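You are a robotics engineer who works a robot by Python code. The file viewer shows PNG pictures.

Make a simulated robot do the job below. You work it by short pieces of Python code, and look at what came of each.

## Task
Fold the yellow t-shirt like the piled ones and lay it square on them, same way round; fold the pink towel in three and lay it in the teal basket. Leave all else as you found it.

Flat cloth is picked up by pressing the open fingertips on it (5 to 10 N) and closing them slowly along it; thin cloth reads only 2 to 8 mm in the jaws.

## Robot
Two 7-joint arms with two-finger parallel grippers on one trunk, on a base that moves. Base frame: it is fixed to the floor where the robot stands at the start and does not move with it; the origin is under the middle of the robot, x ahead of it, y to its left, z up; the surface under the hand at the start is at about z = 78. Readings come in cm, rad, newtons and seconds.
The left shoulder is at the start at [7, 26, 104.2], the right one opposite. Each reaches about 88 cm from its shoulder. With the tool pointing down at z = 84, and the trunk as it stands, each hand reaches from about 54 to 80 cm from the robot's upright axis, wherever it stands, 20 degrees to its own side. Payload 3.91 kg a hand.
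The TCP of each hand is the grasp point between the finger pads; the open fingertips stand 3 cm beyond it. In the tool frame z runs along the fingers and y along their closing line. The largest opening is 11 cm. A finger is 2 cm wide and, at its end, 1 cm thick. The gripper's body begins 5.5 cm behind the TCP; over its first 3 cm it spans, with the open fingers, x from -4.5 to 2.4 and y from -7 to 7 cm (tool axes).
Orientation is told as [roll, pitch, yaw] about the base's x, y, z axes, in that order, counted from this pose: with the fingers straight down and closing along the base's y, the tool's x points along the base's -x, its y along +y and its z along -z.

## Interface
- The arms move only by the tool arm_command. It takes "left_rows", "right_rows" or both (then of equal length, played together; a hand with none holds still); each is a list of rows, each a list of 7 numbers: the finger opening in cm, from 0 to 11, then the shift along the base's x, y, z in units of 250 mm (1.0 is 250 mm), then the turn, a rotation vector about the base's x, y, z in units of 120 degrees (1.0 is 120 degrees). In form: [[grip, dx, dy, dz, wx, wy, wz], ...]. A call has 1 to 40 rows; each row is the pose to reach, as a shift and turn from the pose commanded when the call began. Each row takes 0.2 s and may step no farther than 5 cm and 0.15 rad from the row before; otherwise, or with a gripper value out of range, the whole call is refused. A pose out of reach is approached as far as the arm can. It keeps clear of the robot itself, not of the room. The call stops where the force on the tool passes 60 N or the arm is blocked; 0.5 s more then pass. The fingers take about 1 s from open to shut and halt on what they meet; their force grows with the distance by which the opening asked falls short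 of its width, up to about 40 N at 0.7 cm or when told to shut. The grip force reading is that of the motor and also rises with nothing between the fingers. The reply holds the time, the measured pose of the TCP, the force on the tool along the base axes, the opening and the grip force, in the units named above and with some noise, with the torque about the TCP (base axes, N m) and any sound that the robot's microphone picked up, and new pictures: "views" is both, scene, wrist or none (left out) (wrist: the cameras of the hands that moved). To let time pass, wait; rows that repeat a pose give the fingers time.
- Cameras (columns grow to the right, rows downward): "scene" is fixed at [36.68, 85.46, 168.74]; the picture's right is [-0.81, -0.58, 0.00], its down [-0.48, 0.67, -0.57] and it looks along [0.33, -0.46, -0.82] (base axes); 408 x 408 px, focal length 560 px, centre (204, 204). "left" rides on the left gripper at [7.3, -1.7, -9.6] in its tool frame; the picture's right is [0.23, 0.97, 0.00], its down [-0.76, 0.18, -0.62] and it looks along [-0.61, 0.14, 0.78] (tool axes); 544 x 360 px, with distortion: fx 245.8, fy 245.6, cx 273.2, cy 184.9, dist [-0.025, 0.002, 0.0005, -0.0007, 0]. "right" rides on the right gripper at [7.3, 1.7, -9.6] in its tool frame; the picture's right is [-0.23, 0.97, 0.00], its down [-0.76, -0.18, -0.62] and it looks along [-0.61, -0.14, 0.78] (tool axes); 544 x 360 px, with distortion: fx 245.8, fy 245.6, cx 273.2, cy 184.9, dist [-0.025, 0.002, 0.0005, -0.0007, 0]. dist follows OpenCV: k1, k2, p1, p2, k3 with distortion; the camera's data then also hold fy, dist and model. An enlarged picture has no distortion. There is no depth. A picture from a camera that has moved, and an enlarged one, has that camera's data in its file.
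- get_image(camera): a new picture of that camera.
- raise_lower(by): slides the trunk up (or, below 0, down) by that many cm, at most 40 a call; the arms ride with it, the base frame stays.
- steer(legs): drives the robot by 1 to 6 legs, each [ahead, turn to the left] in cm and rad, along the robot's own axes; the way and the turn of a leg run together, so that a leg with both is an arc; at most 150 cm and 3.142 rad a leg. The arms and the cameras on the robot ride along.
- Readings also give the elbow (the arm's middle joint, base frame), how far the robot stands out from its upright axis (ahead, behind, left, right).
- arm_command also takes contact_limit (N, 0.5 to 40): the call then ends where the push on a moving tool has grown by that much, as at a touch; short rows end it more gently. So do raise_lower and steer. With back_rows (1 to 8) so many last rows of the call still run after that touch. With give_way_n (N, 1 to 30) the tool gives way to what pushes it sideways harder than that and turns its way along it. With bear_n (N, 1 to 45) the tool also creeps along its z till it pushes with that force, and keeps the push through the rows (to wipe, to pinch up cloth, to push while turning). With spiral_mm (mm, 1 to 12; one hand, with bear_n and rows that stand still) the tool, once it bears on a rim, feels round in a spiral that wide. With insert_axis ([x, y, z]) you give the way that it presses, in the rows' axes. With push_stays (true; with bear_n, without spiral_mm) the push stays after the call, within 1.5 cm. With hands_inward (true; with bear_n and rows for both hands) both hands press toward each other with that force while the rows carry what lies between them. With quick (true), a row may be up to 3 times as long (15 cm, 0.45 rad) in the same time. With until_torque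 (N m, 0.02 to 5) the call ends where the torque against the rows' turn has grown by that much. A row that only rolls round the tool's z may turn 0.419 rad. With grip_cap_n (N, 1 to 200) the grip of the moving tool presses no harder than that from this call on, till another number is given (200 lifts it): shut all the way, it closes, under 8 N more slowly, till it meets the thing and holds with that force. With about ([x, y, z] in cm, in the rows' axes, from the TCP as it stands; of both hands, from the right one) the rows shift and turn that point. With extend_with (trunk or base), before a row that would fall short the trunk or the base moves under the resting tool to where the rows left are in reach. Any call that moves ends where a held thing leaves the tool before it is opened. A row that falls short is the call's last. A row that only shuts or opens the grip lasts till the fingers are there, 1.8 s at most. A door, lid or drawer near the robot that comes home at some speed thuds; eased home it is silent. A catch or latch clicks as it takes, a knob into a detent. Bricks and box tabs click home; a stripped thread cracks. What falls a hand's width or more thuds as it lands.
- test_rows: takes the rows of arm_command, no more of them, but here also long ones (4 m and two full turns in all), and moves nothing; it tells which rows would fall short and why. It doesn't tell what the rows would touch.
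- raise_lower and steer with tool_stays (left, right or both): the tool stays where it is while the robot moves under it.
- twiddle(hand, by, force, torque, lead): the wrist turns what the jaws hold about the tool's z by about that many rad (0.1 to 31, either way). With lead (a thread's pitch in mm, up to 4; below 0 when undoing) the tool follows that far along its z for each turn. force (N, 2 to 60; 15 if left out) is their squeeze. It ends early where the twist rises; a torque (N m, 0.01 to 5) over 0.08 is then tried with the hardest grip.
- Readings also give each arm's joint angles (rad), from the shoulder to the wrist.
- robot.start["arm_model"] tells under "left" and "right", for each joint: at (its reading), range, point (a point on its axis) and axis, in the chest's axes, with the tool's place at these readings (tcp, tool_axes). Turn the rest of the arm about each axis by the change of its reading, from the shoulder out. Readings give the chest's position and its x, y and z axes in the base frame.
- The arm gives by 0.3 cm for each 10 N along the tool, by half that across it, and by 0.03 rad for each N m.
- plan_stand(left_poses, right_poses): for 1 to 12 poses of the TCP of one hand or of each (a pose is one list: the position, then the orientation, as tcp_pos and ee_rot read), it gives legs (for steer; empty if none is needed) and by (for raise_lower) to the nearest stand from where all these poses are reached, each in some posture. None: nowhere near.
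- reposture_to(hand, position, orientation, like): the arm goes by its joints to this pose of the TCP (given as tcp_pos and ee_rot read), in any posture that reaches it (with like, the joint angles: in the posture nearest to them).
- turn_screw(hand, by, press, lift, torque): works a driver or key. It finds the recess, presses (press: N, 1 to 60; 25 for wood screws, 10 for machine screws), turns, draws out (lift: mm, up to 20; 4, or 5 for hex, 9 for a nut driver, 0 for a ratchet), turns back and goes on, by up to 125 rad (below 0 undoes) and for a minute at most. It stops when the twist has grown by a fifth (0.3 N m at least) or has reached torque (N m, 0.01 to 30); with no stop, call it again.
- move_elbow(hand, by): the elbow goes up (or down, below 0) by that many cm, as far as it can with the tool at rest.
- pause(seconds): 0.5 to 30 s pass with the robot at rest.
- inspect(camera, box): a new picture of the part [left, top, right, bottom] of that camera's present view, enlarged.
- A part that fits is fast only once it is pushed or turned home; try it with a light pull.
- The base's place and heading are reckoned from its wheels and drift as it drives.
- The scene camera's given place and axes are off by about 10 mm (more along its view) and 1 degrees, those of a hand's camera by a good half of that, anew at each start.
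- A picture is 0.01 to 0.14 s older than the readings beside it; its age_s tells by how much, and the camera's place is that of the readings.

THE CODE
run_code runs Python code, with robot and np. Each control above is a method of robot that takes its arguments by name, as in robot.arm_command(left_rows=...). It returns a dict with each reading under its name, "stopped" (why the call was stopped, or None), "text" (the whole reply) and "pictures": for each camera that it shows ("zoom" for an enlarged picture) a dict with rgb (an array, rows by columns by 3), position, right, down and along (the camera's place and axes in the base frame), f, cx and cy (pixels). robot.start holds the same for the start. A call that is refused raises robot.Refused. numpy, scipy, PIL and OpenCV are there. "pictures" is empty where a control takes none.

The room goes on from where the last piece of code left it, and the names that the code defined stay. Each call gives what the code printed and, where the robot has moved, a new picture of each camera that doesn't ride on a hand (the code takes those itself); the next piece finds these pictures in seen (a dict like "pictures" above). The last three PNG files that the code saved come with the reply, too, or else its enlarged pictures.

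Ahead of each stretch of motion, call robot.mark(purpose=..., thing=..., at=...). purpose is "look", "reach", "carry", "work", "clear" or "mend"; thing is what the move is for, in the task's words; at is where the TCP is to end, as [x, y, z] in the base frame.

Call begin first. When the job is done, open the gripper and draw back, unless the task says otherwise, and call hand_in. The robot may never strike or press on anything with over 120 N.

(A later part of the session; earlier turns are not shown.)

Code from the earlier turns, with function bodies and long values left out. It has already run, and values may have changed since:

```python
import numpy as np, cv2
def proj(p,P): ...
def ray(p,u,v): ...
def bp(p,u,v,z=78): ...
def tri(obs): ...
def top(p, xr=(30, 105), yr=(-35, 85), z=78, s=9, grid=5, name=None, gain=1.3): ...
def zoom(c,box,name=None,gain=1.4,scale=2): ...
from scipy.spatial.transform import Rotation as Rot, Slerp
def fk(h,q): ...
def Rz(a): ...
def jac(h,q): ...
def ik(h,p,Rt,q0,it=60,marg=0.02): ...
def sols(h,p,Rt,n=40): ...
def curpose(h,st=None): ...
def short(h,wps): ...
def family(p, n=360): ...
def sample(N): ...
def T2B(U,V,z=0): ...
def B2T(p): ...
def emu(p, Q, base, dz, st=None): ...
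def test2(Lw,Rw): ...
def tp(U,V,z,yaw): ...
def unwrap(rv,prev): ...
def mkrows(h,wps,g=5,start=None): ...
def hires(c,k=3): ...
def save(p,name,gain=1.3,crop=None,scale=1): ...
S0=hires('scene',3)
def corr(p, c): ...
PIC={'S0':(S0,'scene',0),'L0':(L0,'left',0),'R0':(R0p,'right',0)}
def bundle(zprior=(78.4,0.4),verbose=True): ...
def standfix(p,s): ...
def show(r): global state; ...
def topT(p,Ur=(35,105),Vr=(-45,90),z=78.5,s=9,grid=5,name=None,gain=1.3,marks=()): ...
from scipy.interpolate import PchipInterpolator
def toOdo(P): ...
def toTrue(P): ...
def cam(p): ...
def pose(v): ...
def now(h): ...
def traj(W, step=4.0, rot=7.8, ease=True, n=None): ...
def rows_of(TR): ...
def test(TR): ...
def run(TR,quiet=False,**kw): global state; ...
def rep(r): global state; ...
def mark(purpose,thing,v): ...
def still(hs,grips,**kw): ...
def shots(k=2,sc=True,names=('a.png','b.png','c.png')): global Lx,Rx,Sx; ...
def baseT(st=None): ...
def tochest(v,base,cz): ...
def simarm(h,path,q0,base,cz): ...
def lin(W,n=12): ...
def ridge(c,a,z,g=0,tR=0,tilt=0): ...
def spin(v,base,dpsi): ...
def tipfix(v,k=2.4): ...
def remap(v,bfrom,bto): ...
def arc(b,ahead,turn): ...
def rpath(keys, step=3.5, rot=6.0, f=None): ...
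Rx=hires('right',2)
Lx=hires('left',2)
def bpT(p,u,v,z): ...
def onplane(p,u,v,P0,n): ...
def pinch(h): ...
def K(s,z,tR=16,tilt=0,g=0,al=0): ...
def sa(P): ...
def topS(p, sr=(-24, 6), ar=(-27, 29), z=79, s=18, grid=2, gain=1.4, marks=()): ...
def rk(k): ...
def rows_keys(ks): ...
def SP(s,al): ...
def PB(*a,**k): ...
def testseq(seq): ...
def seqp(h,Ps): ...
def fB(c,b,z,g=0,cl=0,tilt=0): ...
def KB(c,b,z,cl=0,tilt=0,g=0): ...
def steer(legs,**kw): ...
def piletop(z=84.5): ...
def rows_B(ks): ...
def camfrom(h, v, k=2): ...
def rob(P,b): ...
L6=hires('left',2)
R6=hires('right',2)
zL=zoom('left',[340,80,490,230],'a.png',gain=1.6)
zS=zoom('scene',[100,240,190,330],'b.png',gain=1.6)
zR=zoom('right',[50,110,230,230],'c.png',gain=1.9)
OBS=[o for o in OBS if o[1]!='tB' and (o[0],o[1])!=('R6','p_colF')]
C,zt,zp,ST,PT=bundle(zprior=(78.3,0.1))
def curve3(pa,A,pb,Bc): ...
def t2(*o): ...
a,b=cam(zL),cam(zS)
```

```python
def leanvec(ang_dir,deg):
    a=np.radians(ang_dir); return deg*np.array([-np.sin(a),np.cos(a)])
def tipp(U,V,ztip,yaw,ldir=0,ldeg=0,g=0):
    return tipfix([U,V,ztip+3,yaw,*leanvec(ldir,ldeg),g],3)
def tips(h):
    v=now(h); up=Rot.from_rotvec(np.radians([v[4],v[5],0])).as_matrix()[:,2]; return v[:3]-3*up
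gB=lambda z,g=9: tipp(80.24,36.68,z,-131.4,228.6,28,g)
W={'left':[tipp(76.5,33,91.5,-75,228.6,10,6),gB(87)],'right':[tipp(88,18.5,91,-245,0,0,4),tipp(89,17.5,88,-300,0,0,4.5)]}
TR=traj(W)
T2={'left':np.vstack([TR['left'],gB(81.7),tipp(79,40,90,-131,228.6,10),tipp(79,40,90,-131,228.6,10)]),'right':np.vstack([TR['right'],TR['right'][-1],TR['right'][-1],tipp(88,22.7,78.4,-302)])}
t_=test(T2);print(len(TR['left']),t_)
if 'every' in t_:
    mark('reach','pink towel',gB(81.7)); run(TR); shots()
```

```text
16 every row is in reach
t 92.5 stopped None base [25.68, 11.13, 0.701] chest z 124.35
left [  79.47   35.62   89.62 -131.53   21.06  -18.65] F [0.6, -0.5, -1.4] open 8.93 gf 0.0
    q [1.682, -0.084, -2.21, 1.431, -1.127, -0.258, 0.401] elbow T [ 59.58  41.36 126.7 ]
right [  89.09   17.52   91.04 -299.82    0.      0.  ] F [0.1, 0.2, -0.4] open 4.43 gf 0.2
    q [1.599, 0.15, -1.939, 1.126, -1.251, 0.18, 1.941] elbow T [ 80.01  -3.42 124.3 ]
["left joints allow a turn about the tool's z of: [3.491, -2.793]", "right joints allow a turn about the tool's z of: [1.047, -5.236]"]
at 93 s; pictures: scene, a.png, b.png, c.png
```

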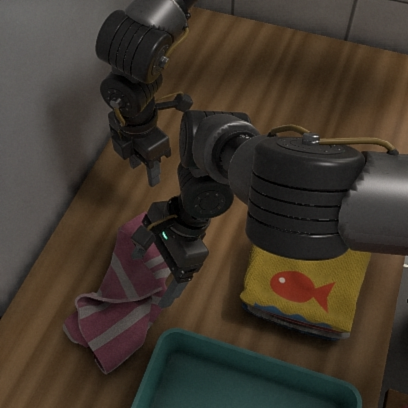

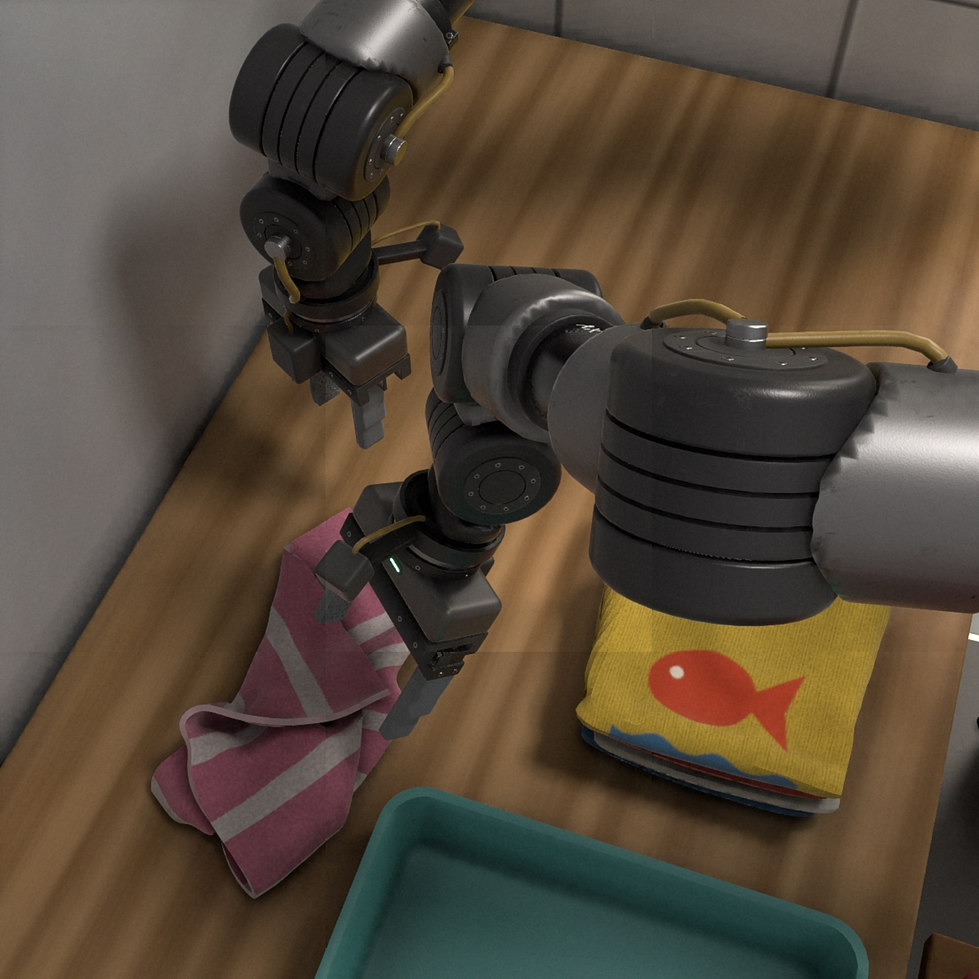

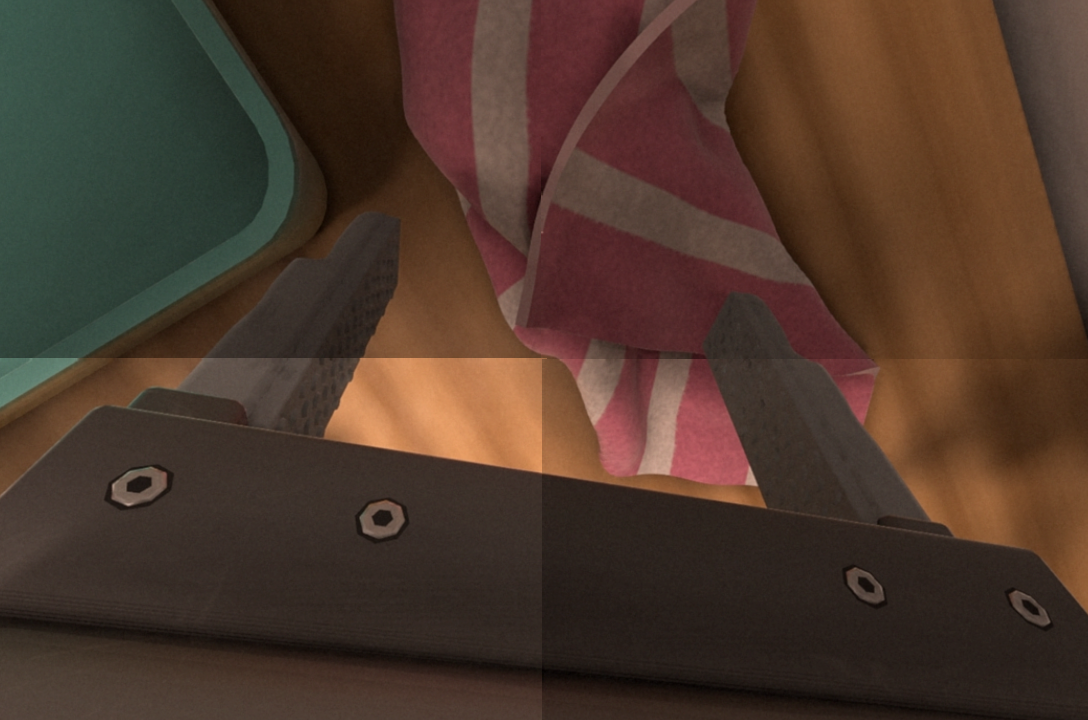

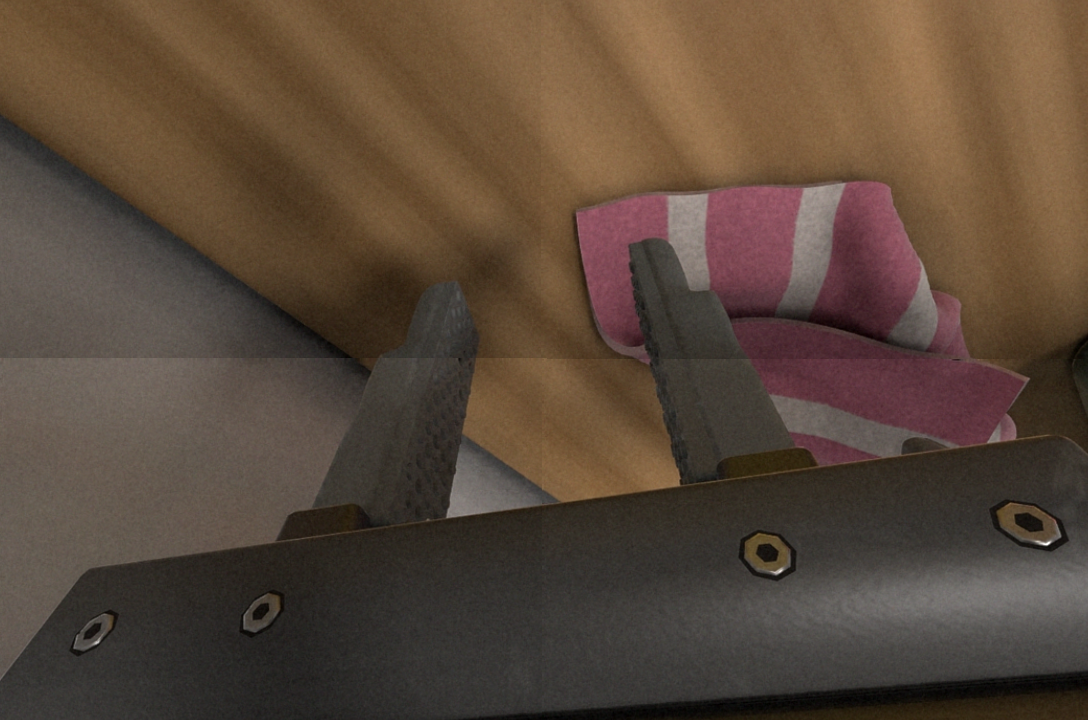

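```python
print(proj(cam(Lx),PT['x_B']),proj(cam(Rx),PT['x_B']),proj(cam(Rx),PT['tA']))
print(t2((cam(Lx),528,325),(cam(Rx),1026,381),(cam(zS),559/2,425/2)))
err=np.abs(proj(cam(Lx),PT['x_B'])-[528,325]).max()
if err<14:
    run(traj({'left':[gB(81.8)]},step=2.0)); shots()
```

```text
[530.33 324.61] [1030.65  382.25] [576.85 211.45]
(array([78.75, 35.89, 84.04]), np.float64(2.3))
t 93.9 stopped None base [25.68, 11.13, 0.701] chest z 124.18
left [  79.29   35.61   84.38 -131.53   21.06  -18.65] F [0.6, -0.5, -1.2] open 8.93 gf 0.1
    q [1.553, -0.082, -2.197, 1.335, -1.112, -0.346, 0.333] elbow T [ 59.49  41.39 121.7 ]
right [  89.07   17.55   91.03 -299.82    0.      0.  ] F [0.0, 0.2, -0.3] open 4.43 gf 0.1
    q [1.602, 0.152, -1.939, 1.127, -1.253, 0.182, 1.943] elbow T [ 80.11  -3.44 124.3 ]
["left joints allow a turn about the tool's z of: [3.491, -2.967]"]
at 94 s; pictures: scene, a.png, b.png, c.png
```

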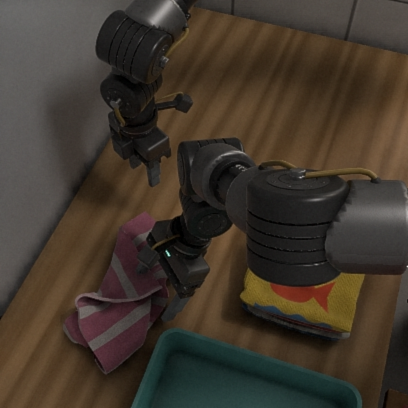

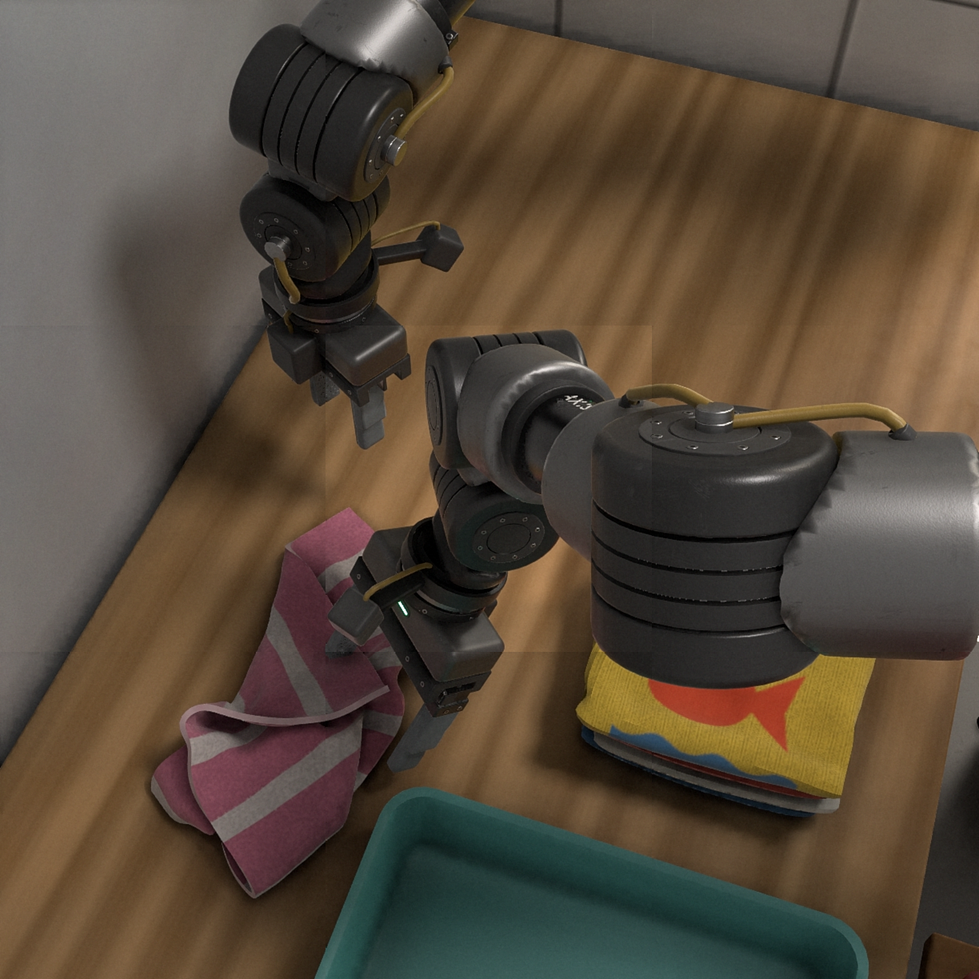

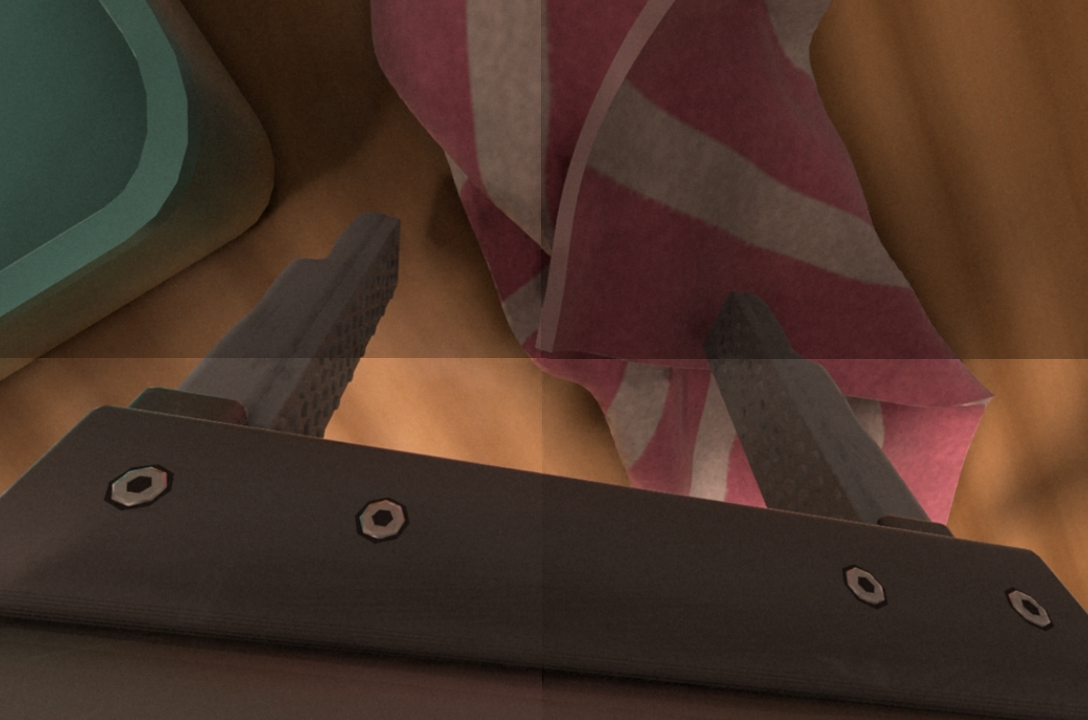

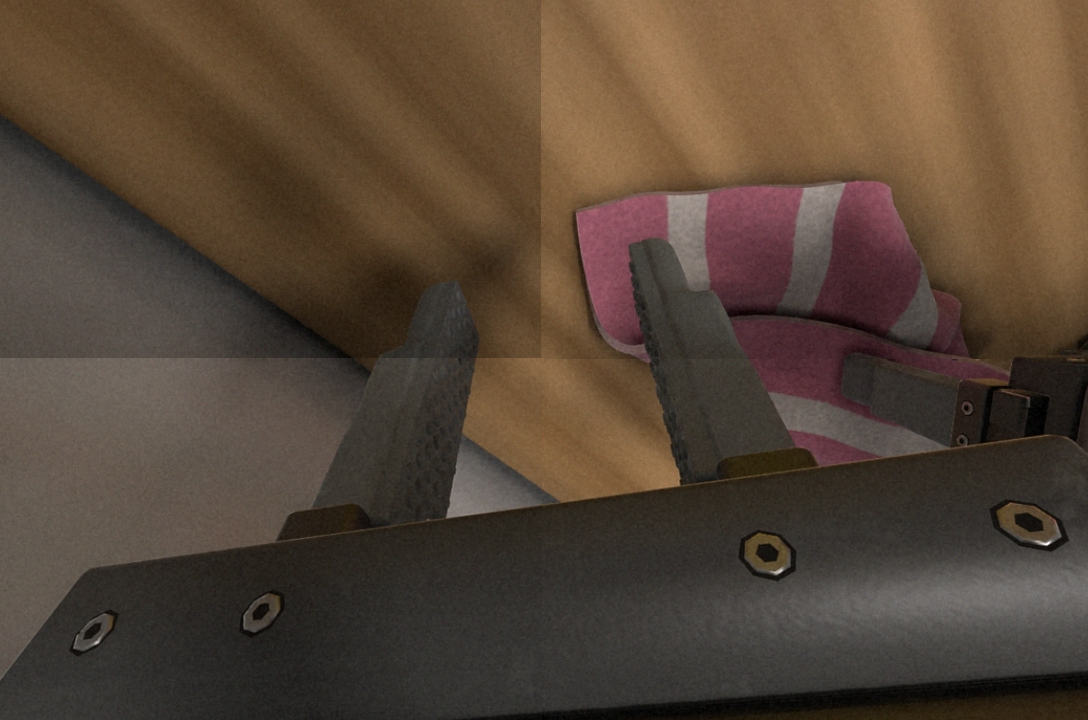

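```python
r=still(['left'],[7.5,6,4.5,3,1.5,0,0]); shots()
```

```text
t 102.3 stopped None base [25.68, 11.13, 0.701] chest z 124.18
left [  79.28   35.62   84.39 -131.13   21.1   -18.43] F [0.7, -0.6, -1.1] open 0.58 gf 6.6
    q [1.552, -0.082, -2.194, 1.332, -1.117, -0.344, 0.337] elbow T [ 59.58  41.36 121.7 ]
right [  89.08   17.53   91.03 -299.82    0.      0.  ] F [-0.1, 0.1, -0.2] open 4.43 gf 0.2
    q [1.602, 0.152, -1.939, 1.127, -1.253, 0.182, 1.943] elbow T [ 80.11  -3.44 124.3 ]
['left_mean force: [0.68, -0.62, -1.23]', 'right_mean force: [-0.12, 0.26, -0.19]', "left joints allow a turn about the tool's z of: [3.491, -2.967]"]
at 102 s; pictures: scene, a.png, b.png, c.png
```

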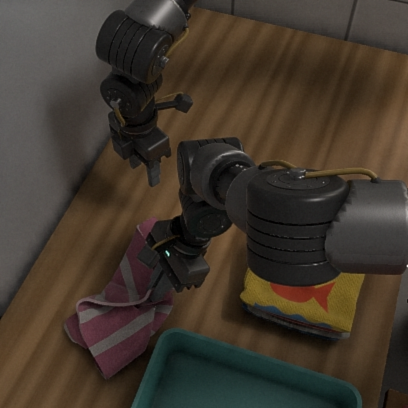

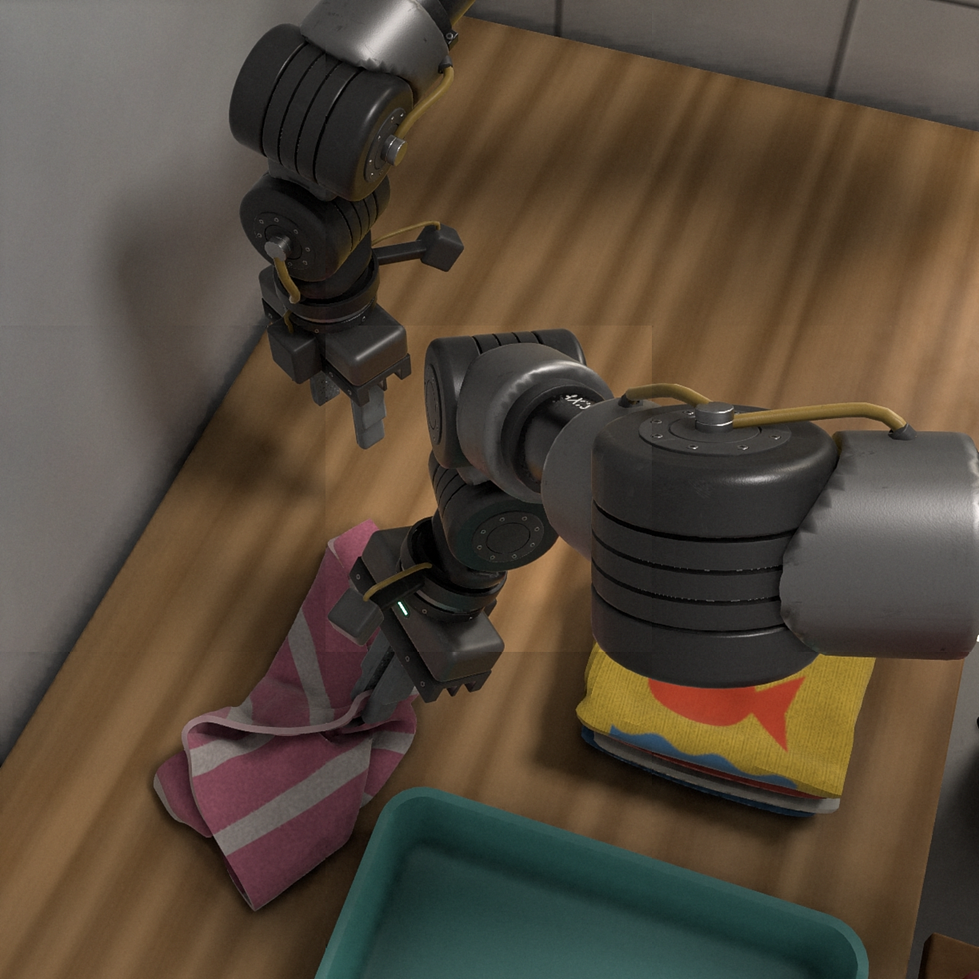

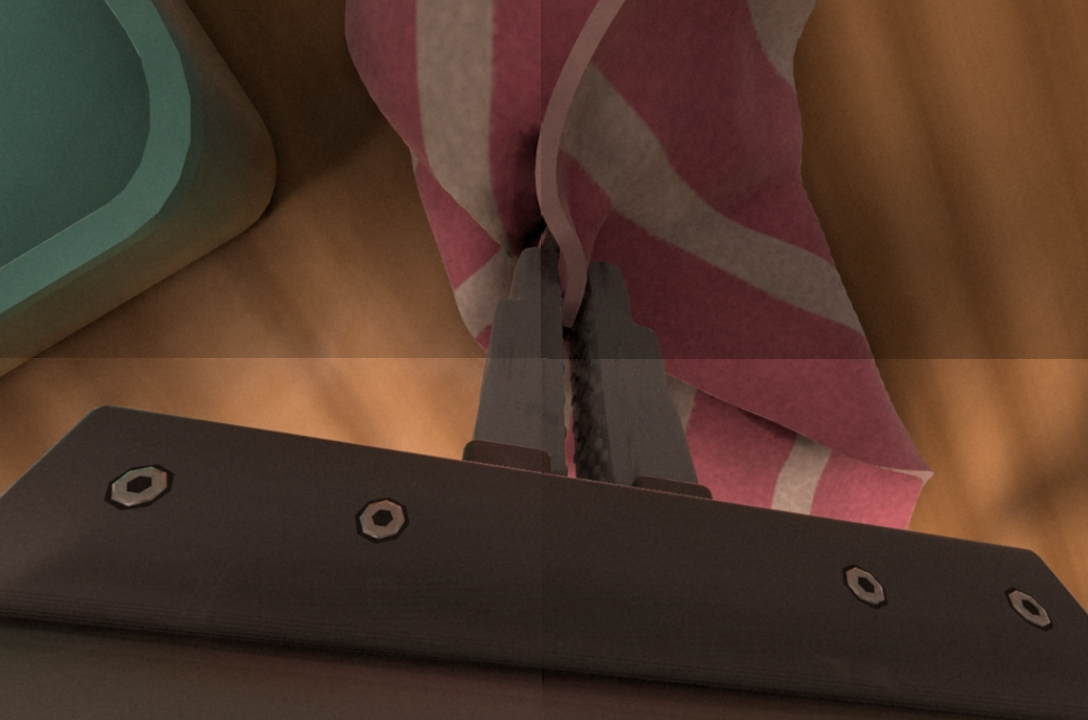

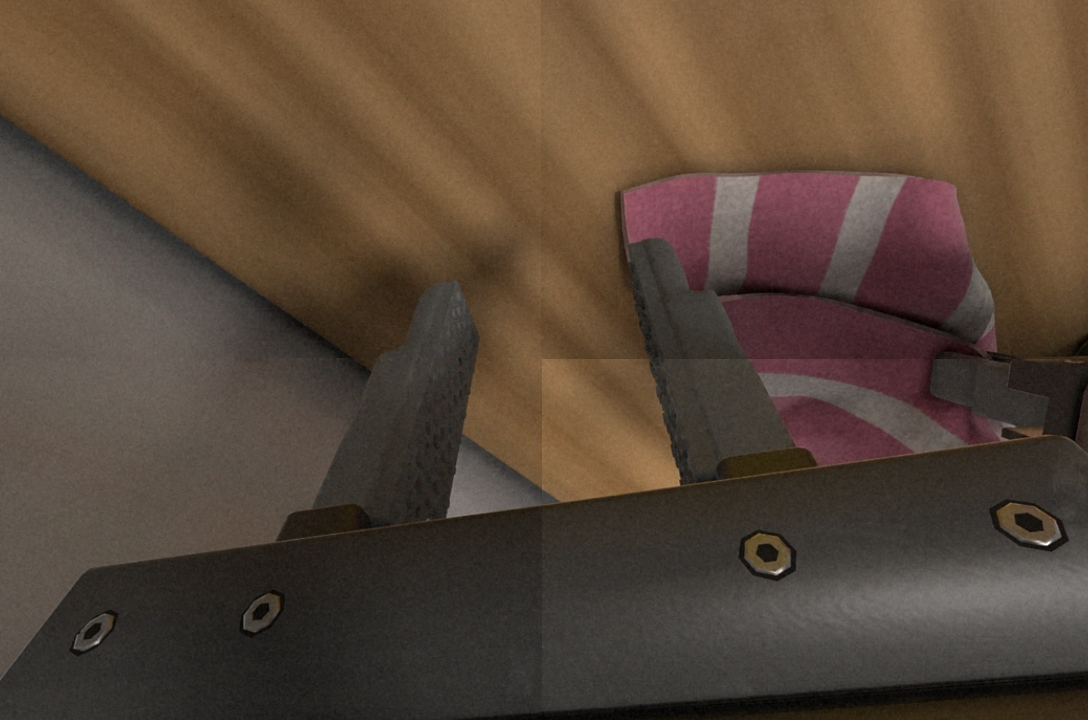

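```python
def tpath(W,step=3.0,rot=7.0):
    # waypoints by the fingertips: (U,V,ztip,yaw,tu,tv,g)
    hs=list(W);A={}
    for h in hs:
        v=now(h); v[:3]=tips(h); A[h]=np.array([v]+[np.array(w,float) for w in W[h]])
    conv=lambda X:np.array([tipfix(x+[0,0,3,0,0,0,0],3) for x in X])
    def cost(B):
        D=np.diff(B,axis=0); return np.maximum(np.linalg.norm(D[:,:3],axis=1)/step,np.linalg.norm(D[:,3:6],axis=1)/rot)
    s=np.r_[0,np.cumsum(np.maximum(np.max([cost(A[h]) for h in hs],0),.3))]; f={h:PchipInterpolator(s,A[h]) for h in hs}
    ss=np.linspace(0,s[-1],300); cc=np.r_[0,np.cumsum(np.max([cost(conv(f[h](ss))) for h in hs],0)+1e-6)]
    N=int(np.ceil(cc[-1]+1.6)); w=np.ones(N)
    if N>=4: w[0]=.45;w[-1]=.35;w[-2]=.75
    u=np.interp(np.cumsum(w)/w.sum()*cc[-1],cc,ss)
    return {h:conv(f[h](u)) for h in hs}
def wp(U,V,z,yaw,ldir=0,ldeg=0,g=0): return [U,V,z,yaw,*leanvec(ldir,ldeg),g]
Rc=cam(Rx); print('A now',bpT(Rc,622,191,78.5),bpT(Rc,716,178,78.5))
TR=tpath({'left':[wp(80.6,36.2,84,-125,228,15),wp(81,35.5,86.5,-100,100,10)],'right':[wp(88,19,87.5,-300,0,0,4.5),wp(87,20.5,86,-300,0,0,4.5)]})
T2={'left':np.vstack([TR['left'],TR['left'][-1]]),'right':np.vstack([TR['right'],tipp(85.5,22.8,78.4,-300)])}
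t_=test(T2);print(len(TR['left']),t_)
if 'every' in t_:
    mark('reach','pink towel',[85.5,22.8,81.5]); run(TR); shots()
```

```text
A now [87.03 19.97 78.5 ] [83.79 22.26 78.5 ]
9 every row is in reach
t 104.6 stopped None base [25.68, 11.13, 0.701] chest z 124.2
left [  80.92   36.05   89.46 -100.02   -9.86   -1.78] F [0.4, 0.8, -0.3] open 0.58 gf 6.1
    q [1.539, 0.072, -1.897, 0.997, -1.157, 0.281, 0.379] elbow T [ 57.72  46.48 122.  ]
right [  87.04   20.46   88.96 -300.34    0.06    0.1 ] F [0.0, 0.3, -0.1] open 4.43 gf 0.0
    q [1.587, 0.065, -2.007, 1.096, -1.185, 0.208, 2.019] elbow T [ 78.88  -0.49 123.5 ]
["left joints allow a turn about the tool's z of: [3.84, -2.793]", "right joints allow a turn about the tool's z of: [1.047, -5.411]"]
at 105 s; pictures: scene, a.png, b.png, c.png
```

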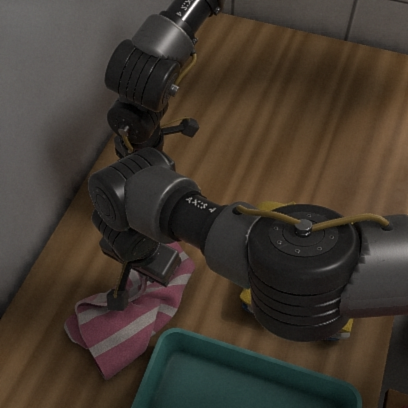

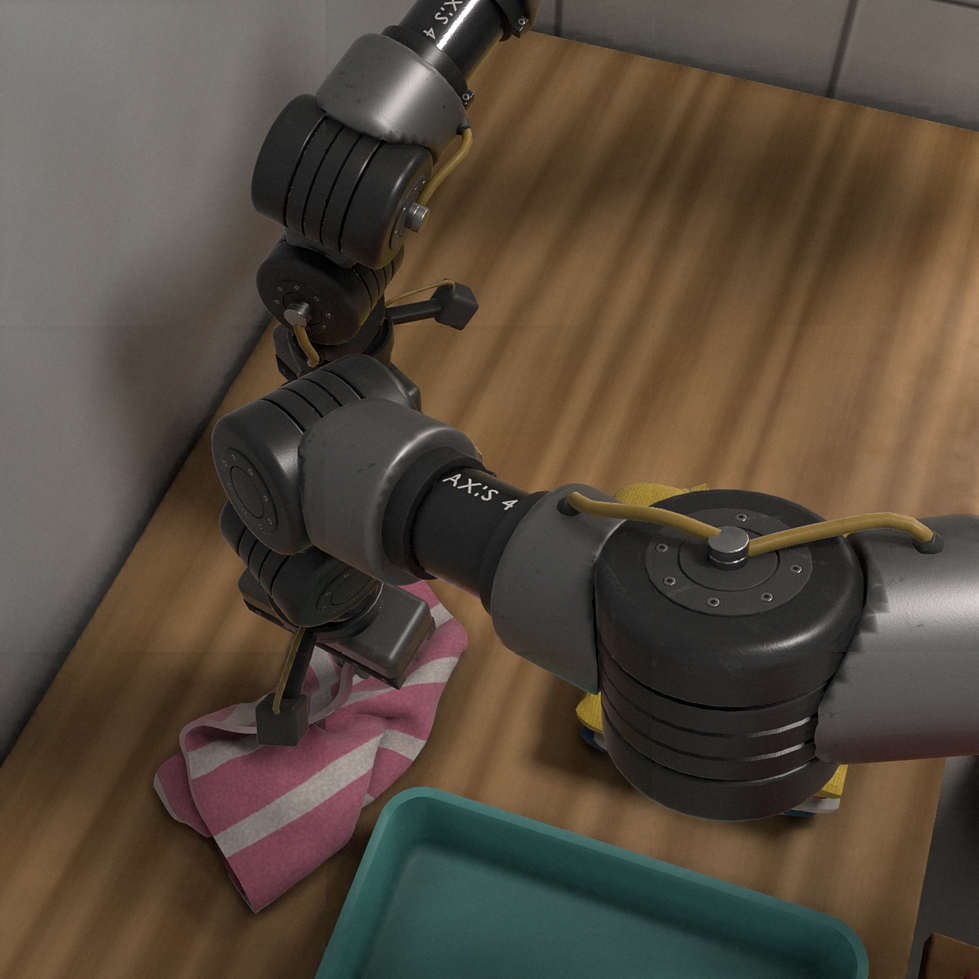

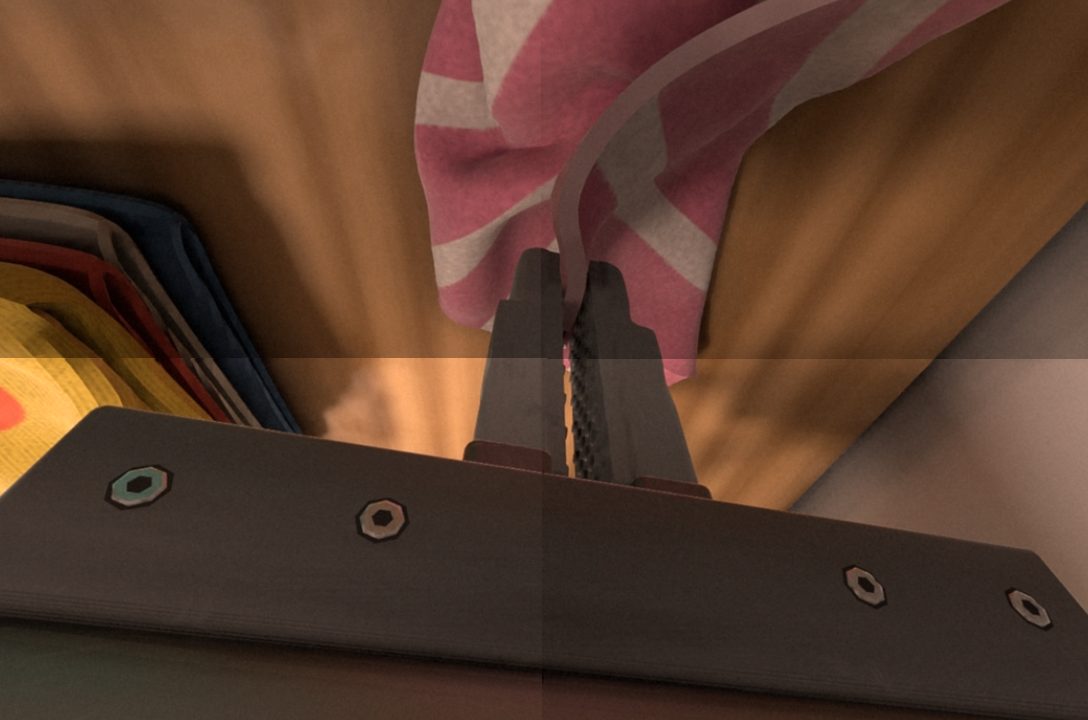

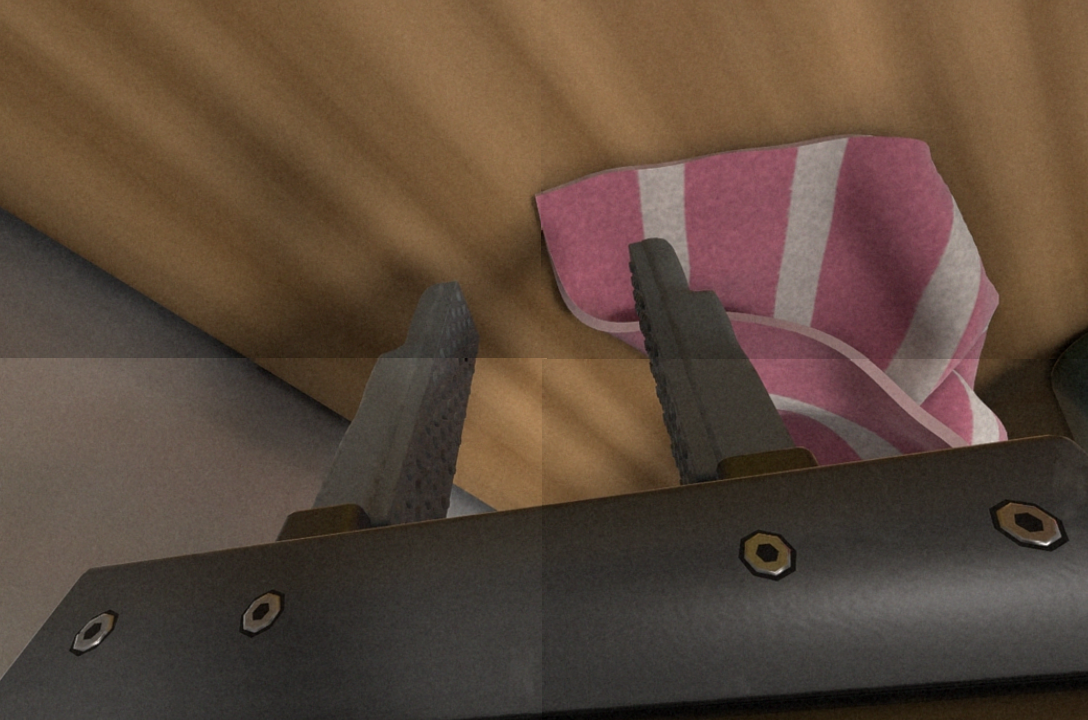

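```python
Rc=cam(Rx)
pA=bpT(Rc,537,196,78.5); pl_=bpT(Rc,685,164,78.5); ps=bpT(Rc,560,280,78.5); print(pA,pl_,ps,bpT(Rc,610,328,80),bpT(Rc,730,315,80.5))
lA=(pl_-pA)[:2];lA/=np.linalg.norm(lA); sA=np.array([lA[1],-lA[0]]); print(np.degrees(np.arctan2(lA[1],lA[0])),np.degrees(np.arctan2(*(ps-pA)[[1,0]])))
gA=pA[:2]+2.7*lA+1.9*sA; yA=np.degrees(np.arctan2(sA[1],sA[0]))-360; print(gA,yA)
topT(Rc,Ur=(72,96),Vr=(14,36),z=78.5,s=30,grid=2,name='d.png',marks=[gA,gA+2.25*lA,gA-2.25*lA,gA+3.25*lA])
TR=tpath({'right':[wp(*gA,81,yA,0,0,4.5),wp(*gA,79.3,yA,0,0,4.5)]},step=2.5); print(test(TR))
```

```text
[87.28 20.06 78.5 ] [82.4  23.04 78.5 ] [89.13 23.4  78.5 ] [88.6 26.  80. ] [84.41 28.62 80.5 ]
148.56430758322009 60.98229996531157
[85.96 23.09] -301.43569241677994
every row is in reach
at 105 s; pictures: scene, d.png
```

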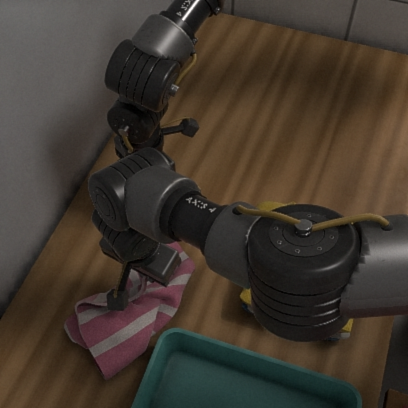

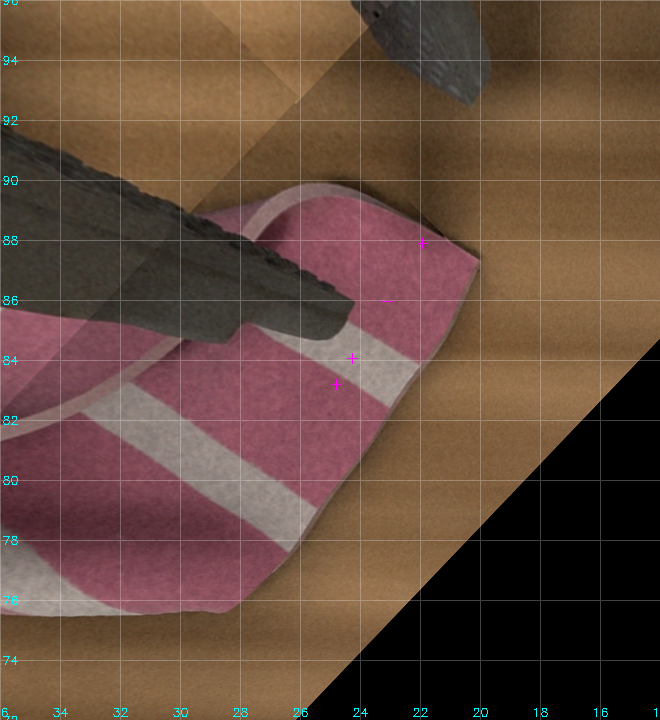

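```python
run(TR,quiet=True)
r=still(['right'],[4.5]*6,bear_n=7)
if r['right_force'][2]>3.5:
    r=still(['right'],[3.8,3.1,2.4,1.7,0,0],bear_n=7)
shots()
```

```text
t 107.7 stopped None base [25.68, 11.13, 0.701] chest z 124.19
left [  80.84   36.     89.51 -100.13   -9.77   -1.89] F [0.3, 0.7, -0.3] open 0.58 gf 5.7
    q [1.539, 0.073, -1.897, 1.0, -1.157, 0.279, 0.38] elbow T [ 57.72  46.48 122.  ]
right [  85.9    23.12   81.36 -301.31    0.04   -0.16] F [0.4, -0.5, 5.9] open 4.43 gf 0.0
    q [1.429, -0.07, -2.066, 0.834, -1.107, 0.206, 1.96] elbow T [ 75.92   3.69 117.4 ]
['left_mean force: [0.38, 0.79, -0.33]', 'right_mean force: [0.18, -0.04, 2.44]', "right joints allow a turn about the tool's z of: [1.571, -5.236]"]
t 115.0 stopped None base [25.68, 11.13, 0.701] chest z 124.19
left [  80.82   36.02   89.55 -100.13   -9.77   -1.89] F [0.4, 0.9, -0.5] open 0.58 gf 5.3
    q [1.541, 0.073, -1.897, 1.0, -1.157, 0.279, 0.38] elbow T [ 57.72  46.48 122.1 ]
right [  85.83   23.19   81.35 -301.31   -0.05   -0.3 ] F [-0.6, 0.2, 6.9] open 0.72 gf 4.1
    q [1.428, -0.072, -2.065, 0.834, -1.11, 0.201, 1.96] elbow T [ 75.85   3.81 117.4 ]
['left_mean force: [0.32, 0.82, -0.38]', 'right_mean force: [-0.63, 0.39, 7.01]', "right joints allow a turn about the tool's z of: [1.571, -5.236]"]
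at 115 s; pictures: scene, a.png, b.png, c.png
```

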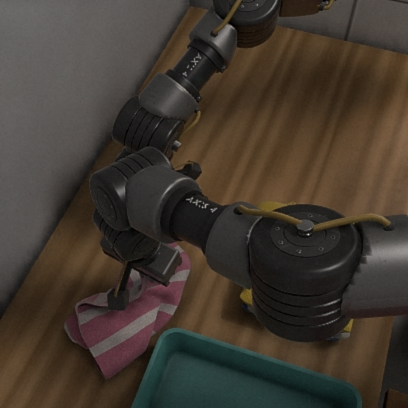

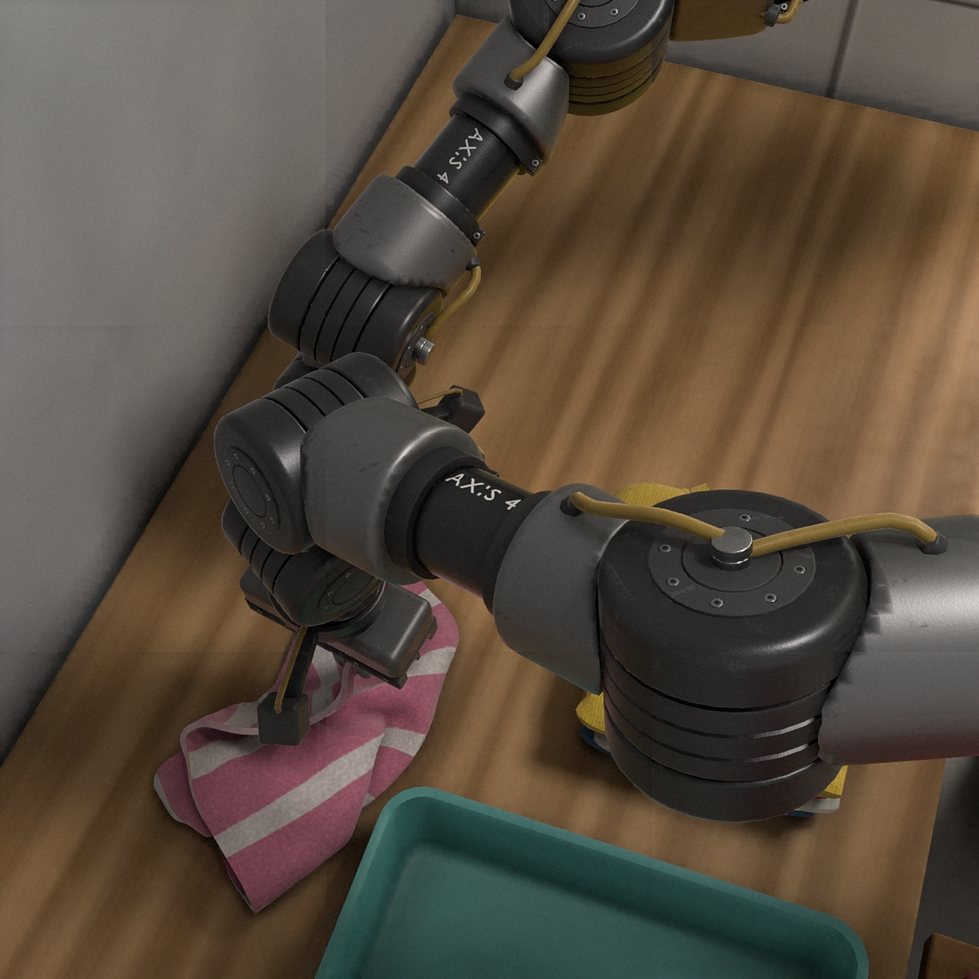

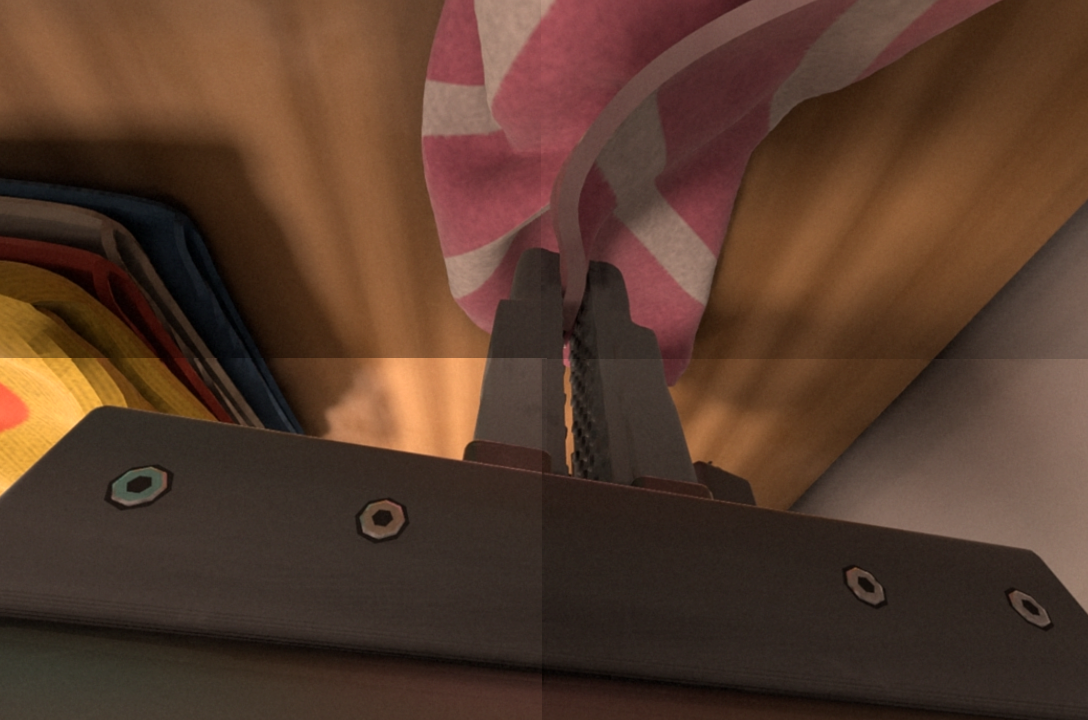

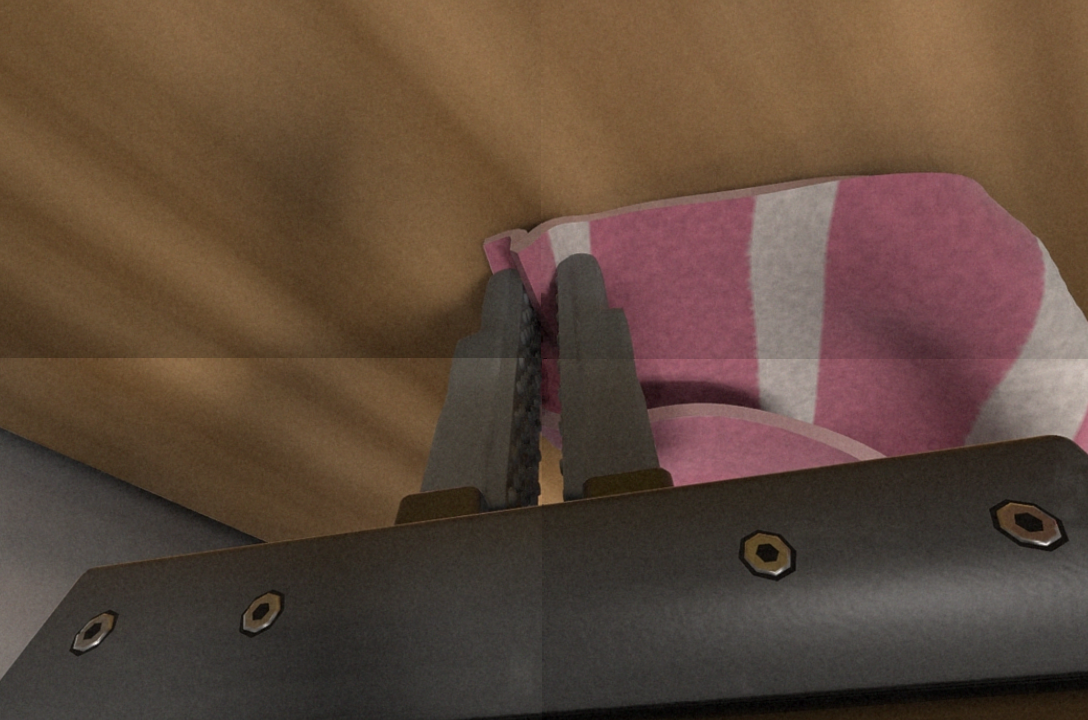

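```python
TR=tpath({'left':[wp(80.8,35.8,88,-96,102,13),wp(79.5,37,94,-80,108,22),wp(78.3,38,102,-68,114,30)],
          'right':[wp(85.8,23.2,83,-297),wp(86,22,91.5,-272),wp(86.2,20.2,100,-248)]},step=2.5)
t_=test(TR);print(len(TR['left']),t_)
if 'every' in t_:
    mark('work','pink towel',[86.2,20.2,122]); run(TR); shots()
```

```text
11 every row is in reach
t 117.7 stopped None base [25.68, 11.13, 0.701] chest z 124.15
left [ 77.76  39.28 104.58 -68.   -27.83 -12.03] F [2.7, 0.5, -0.5] open 0.58 gf 6.1
    q [1.616, 0.461, -1.511, 1.403, -1.216, 0.332, 0.984] elbow T [ 49.4   58.44 126.  ]
right [  86.3    20.16  102.75 -248.31    0.11    0.04] F [-0.8, 0.9, 0.1] open 0.4 gf 39.6
    q [1.894, 0.091, -2.059, 1.292, -1.215, 0.433, 1.241] elbow T [ 77.9   -2.08 134.8 ]
["left joints allow a turn about the tool's z of: [4.538, -2.094]", "right joints allow a turn about the tool's z of: [1.745, -4.538]"]
at 119 s; pictures: scene, a.png, b.png, c.png
```

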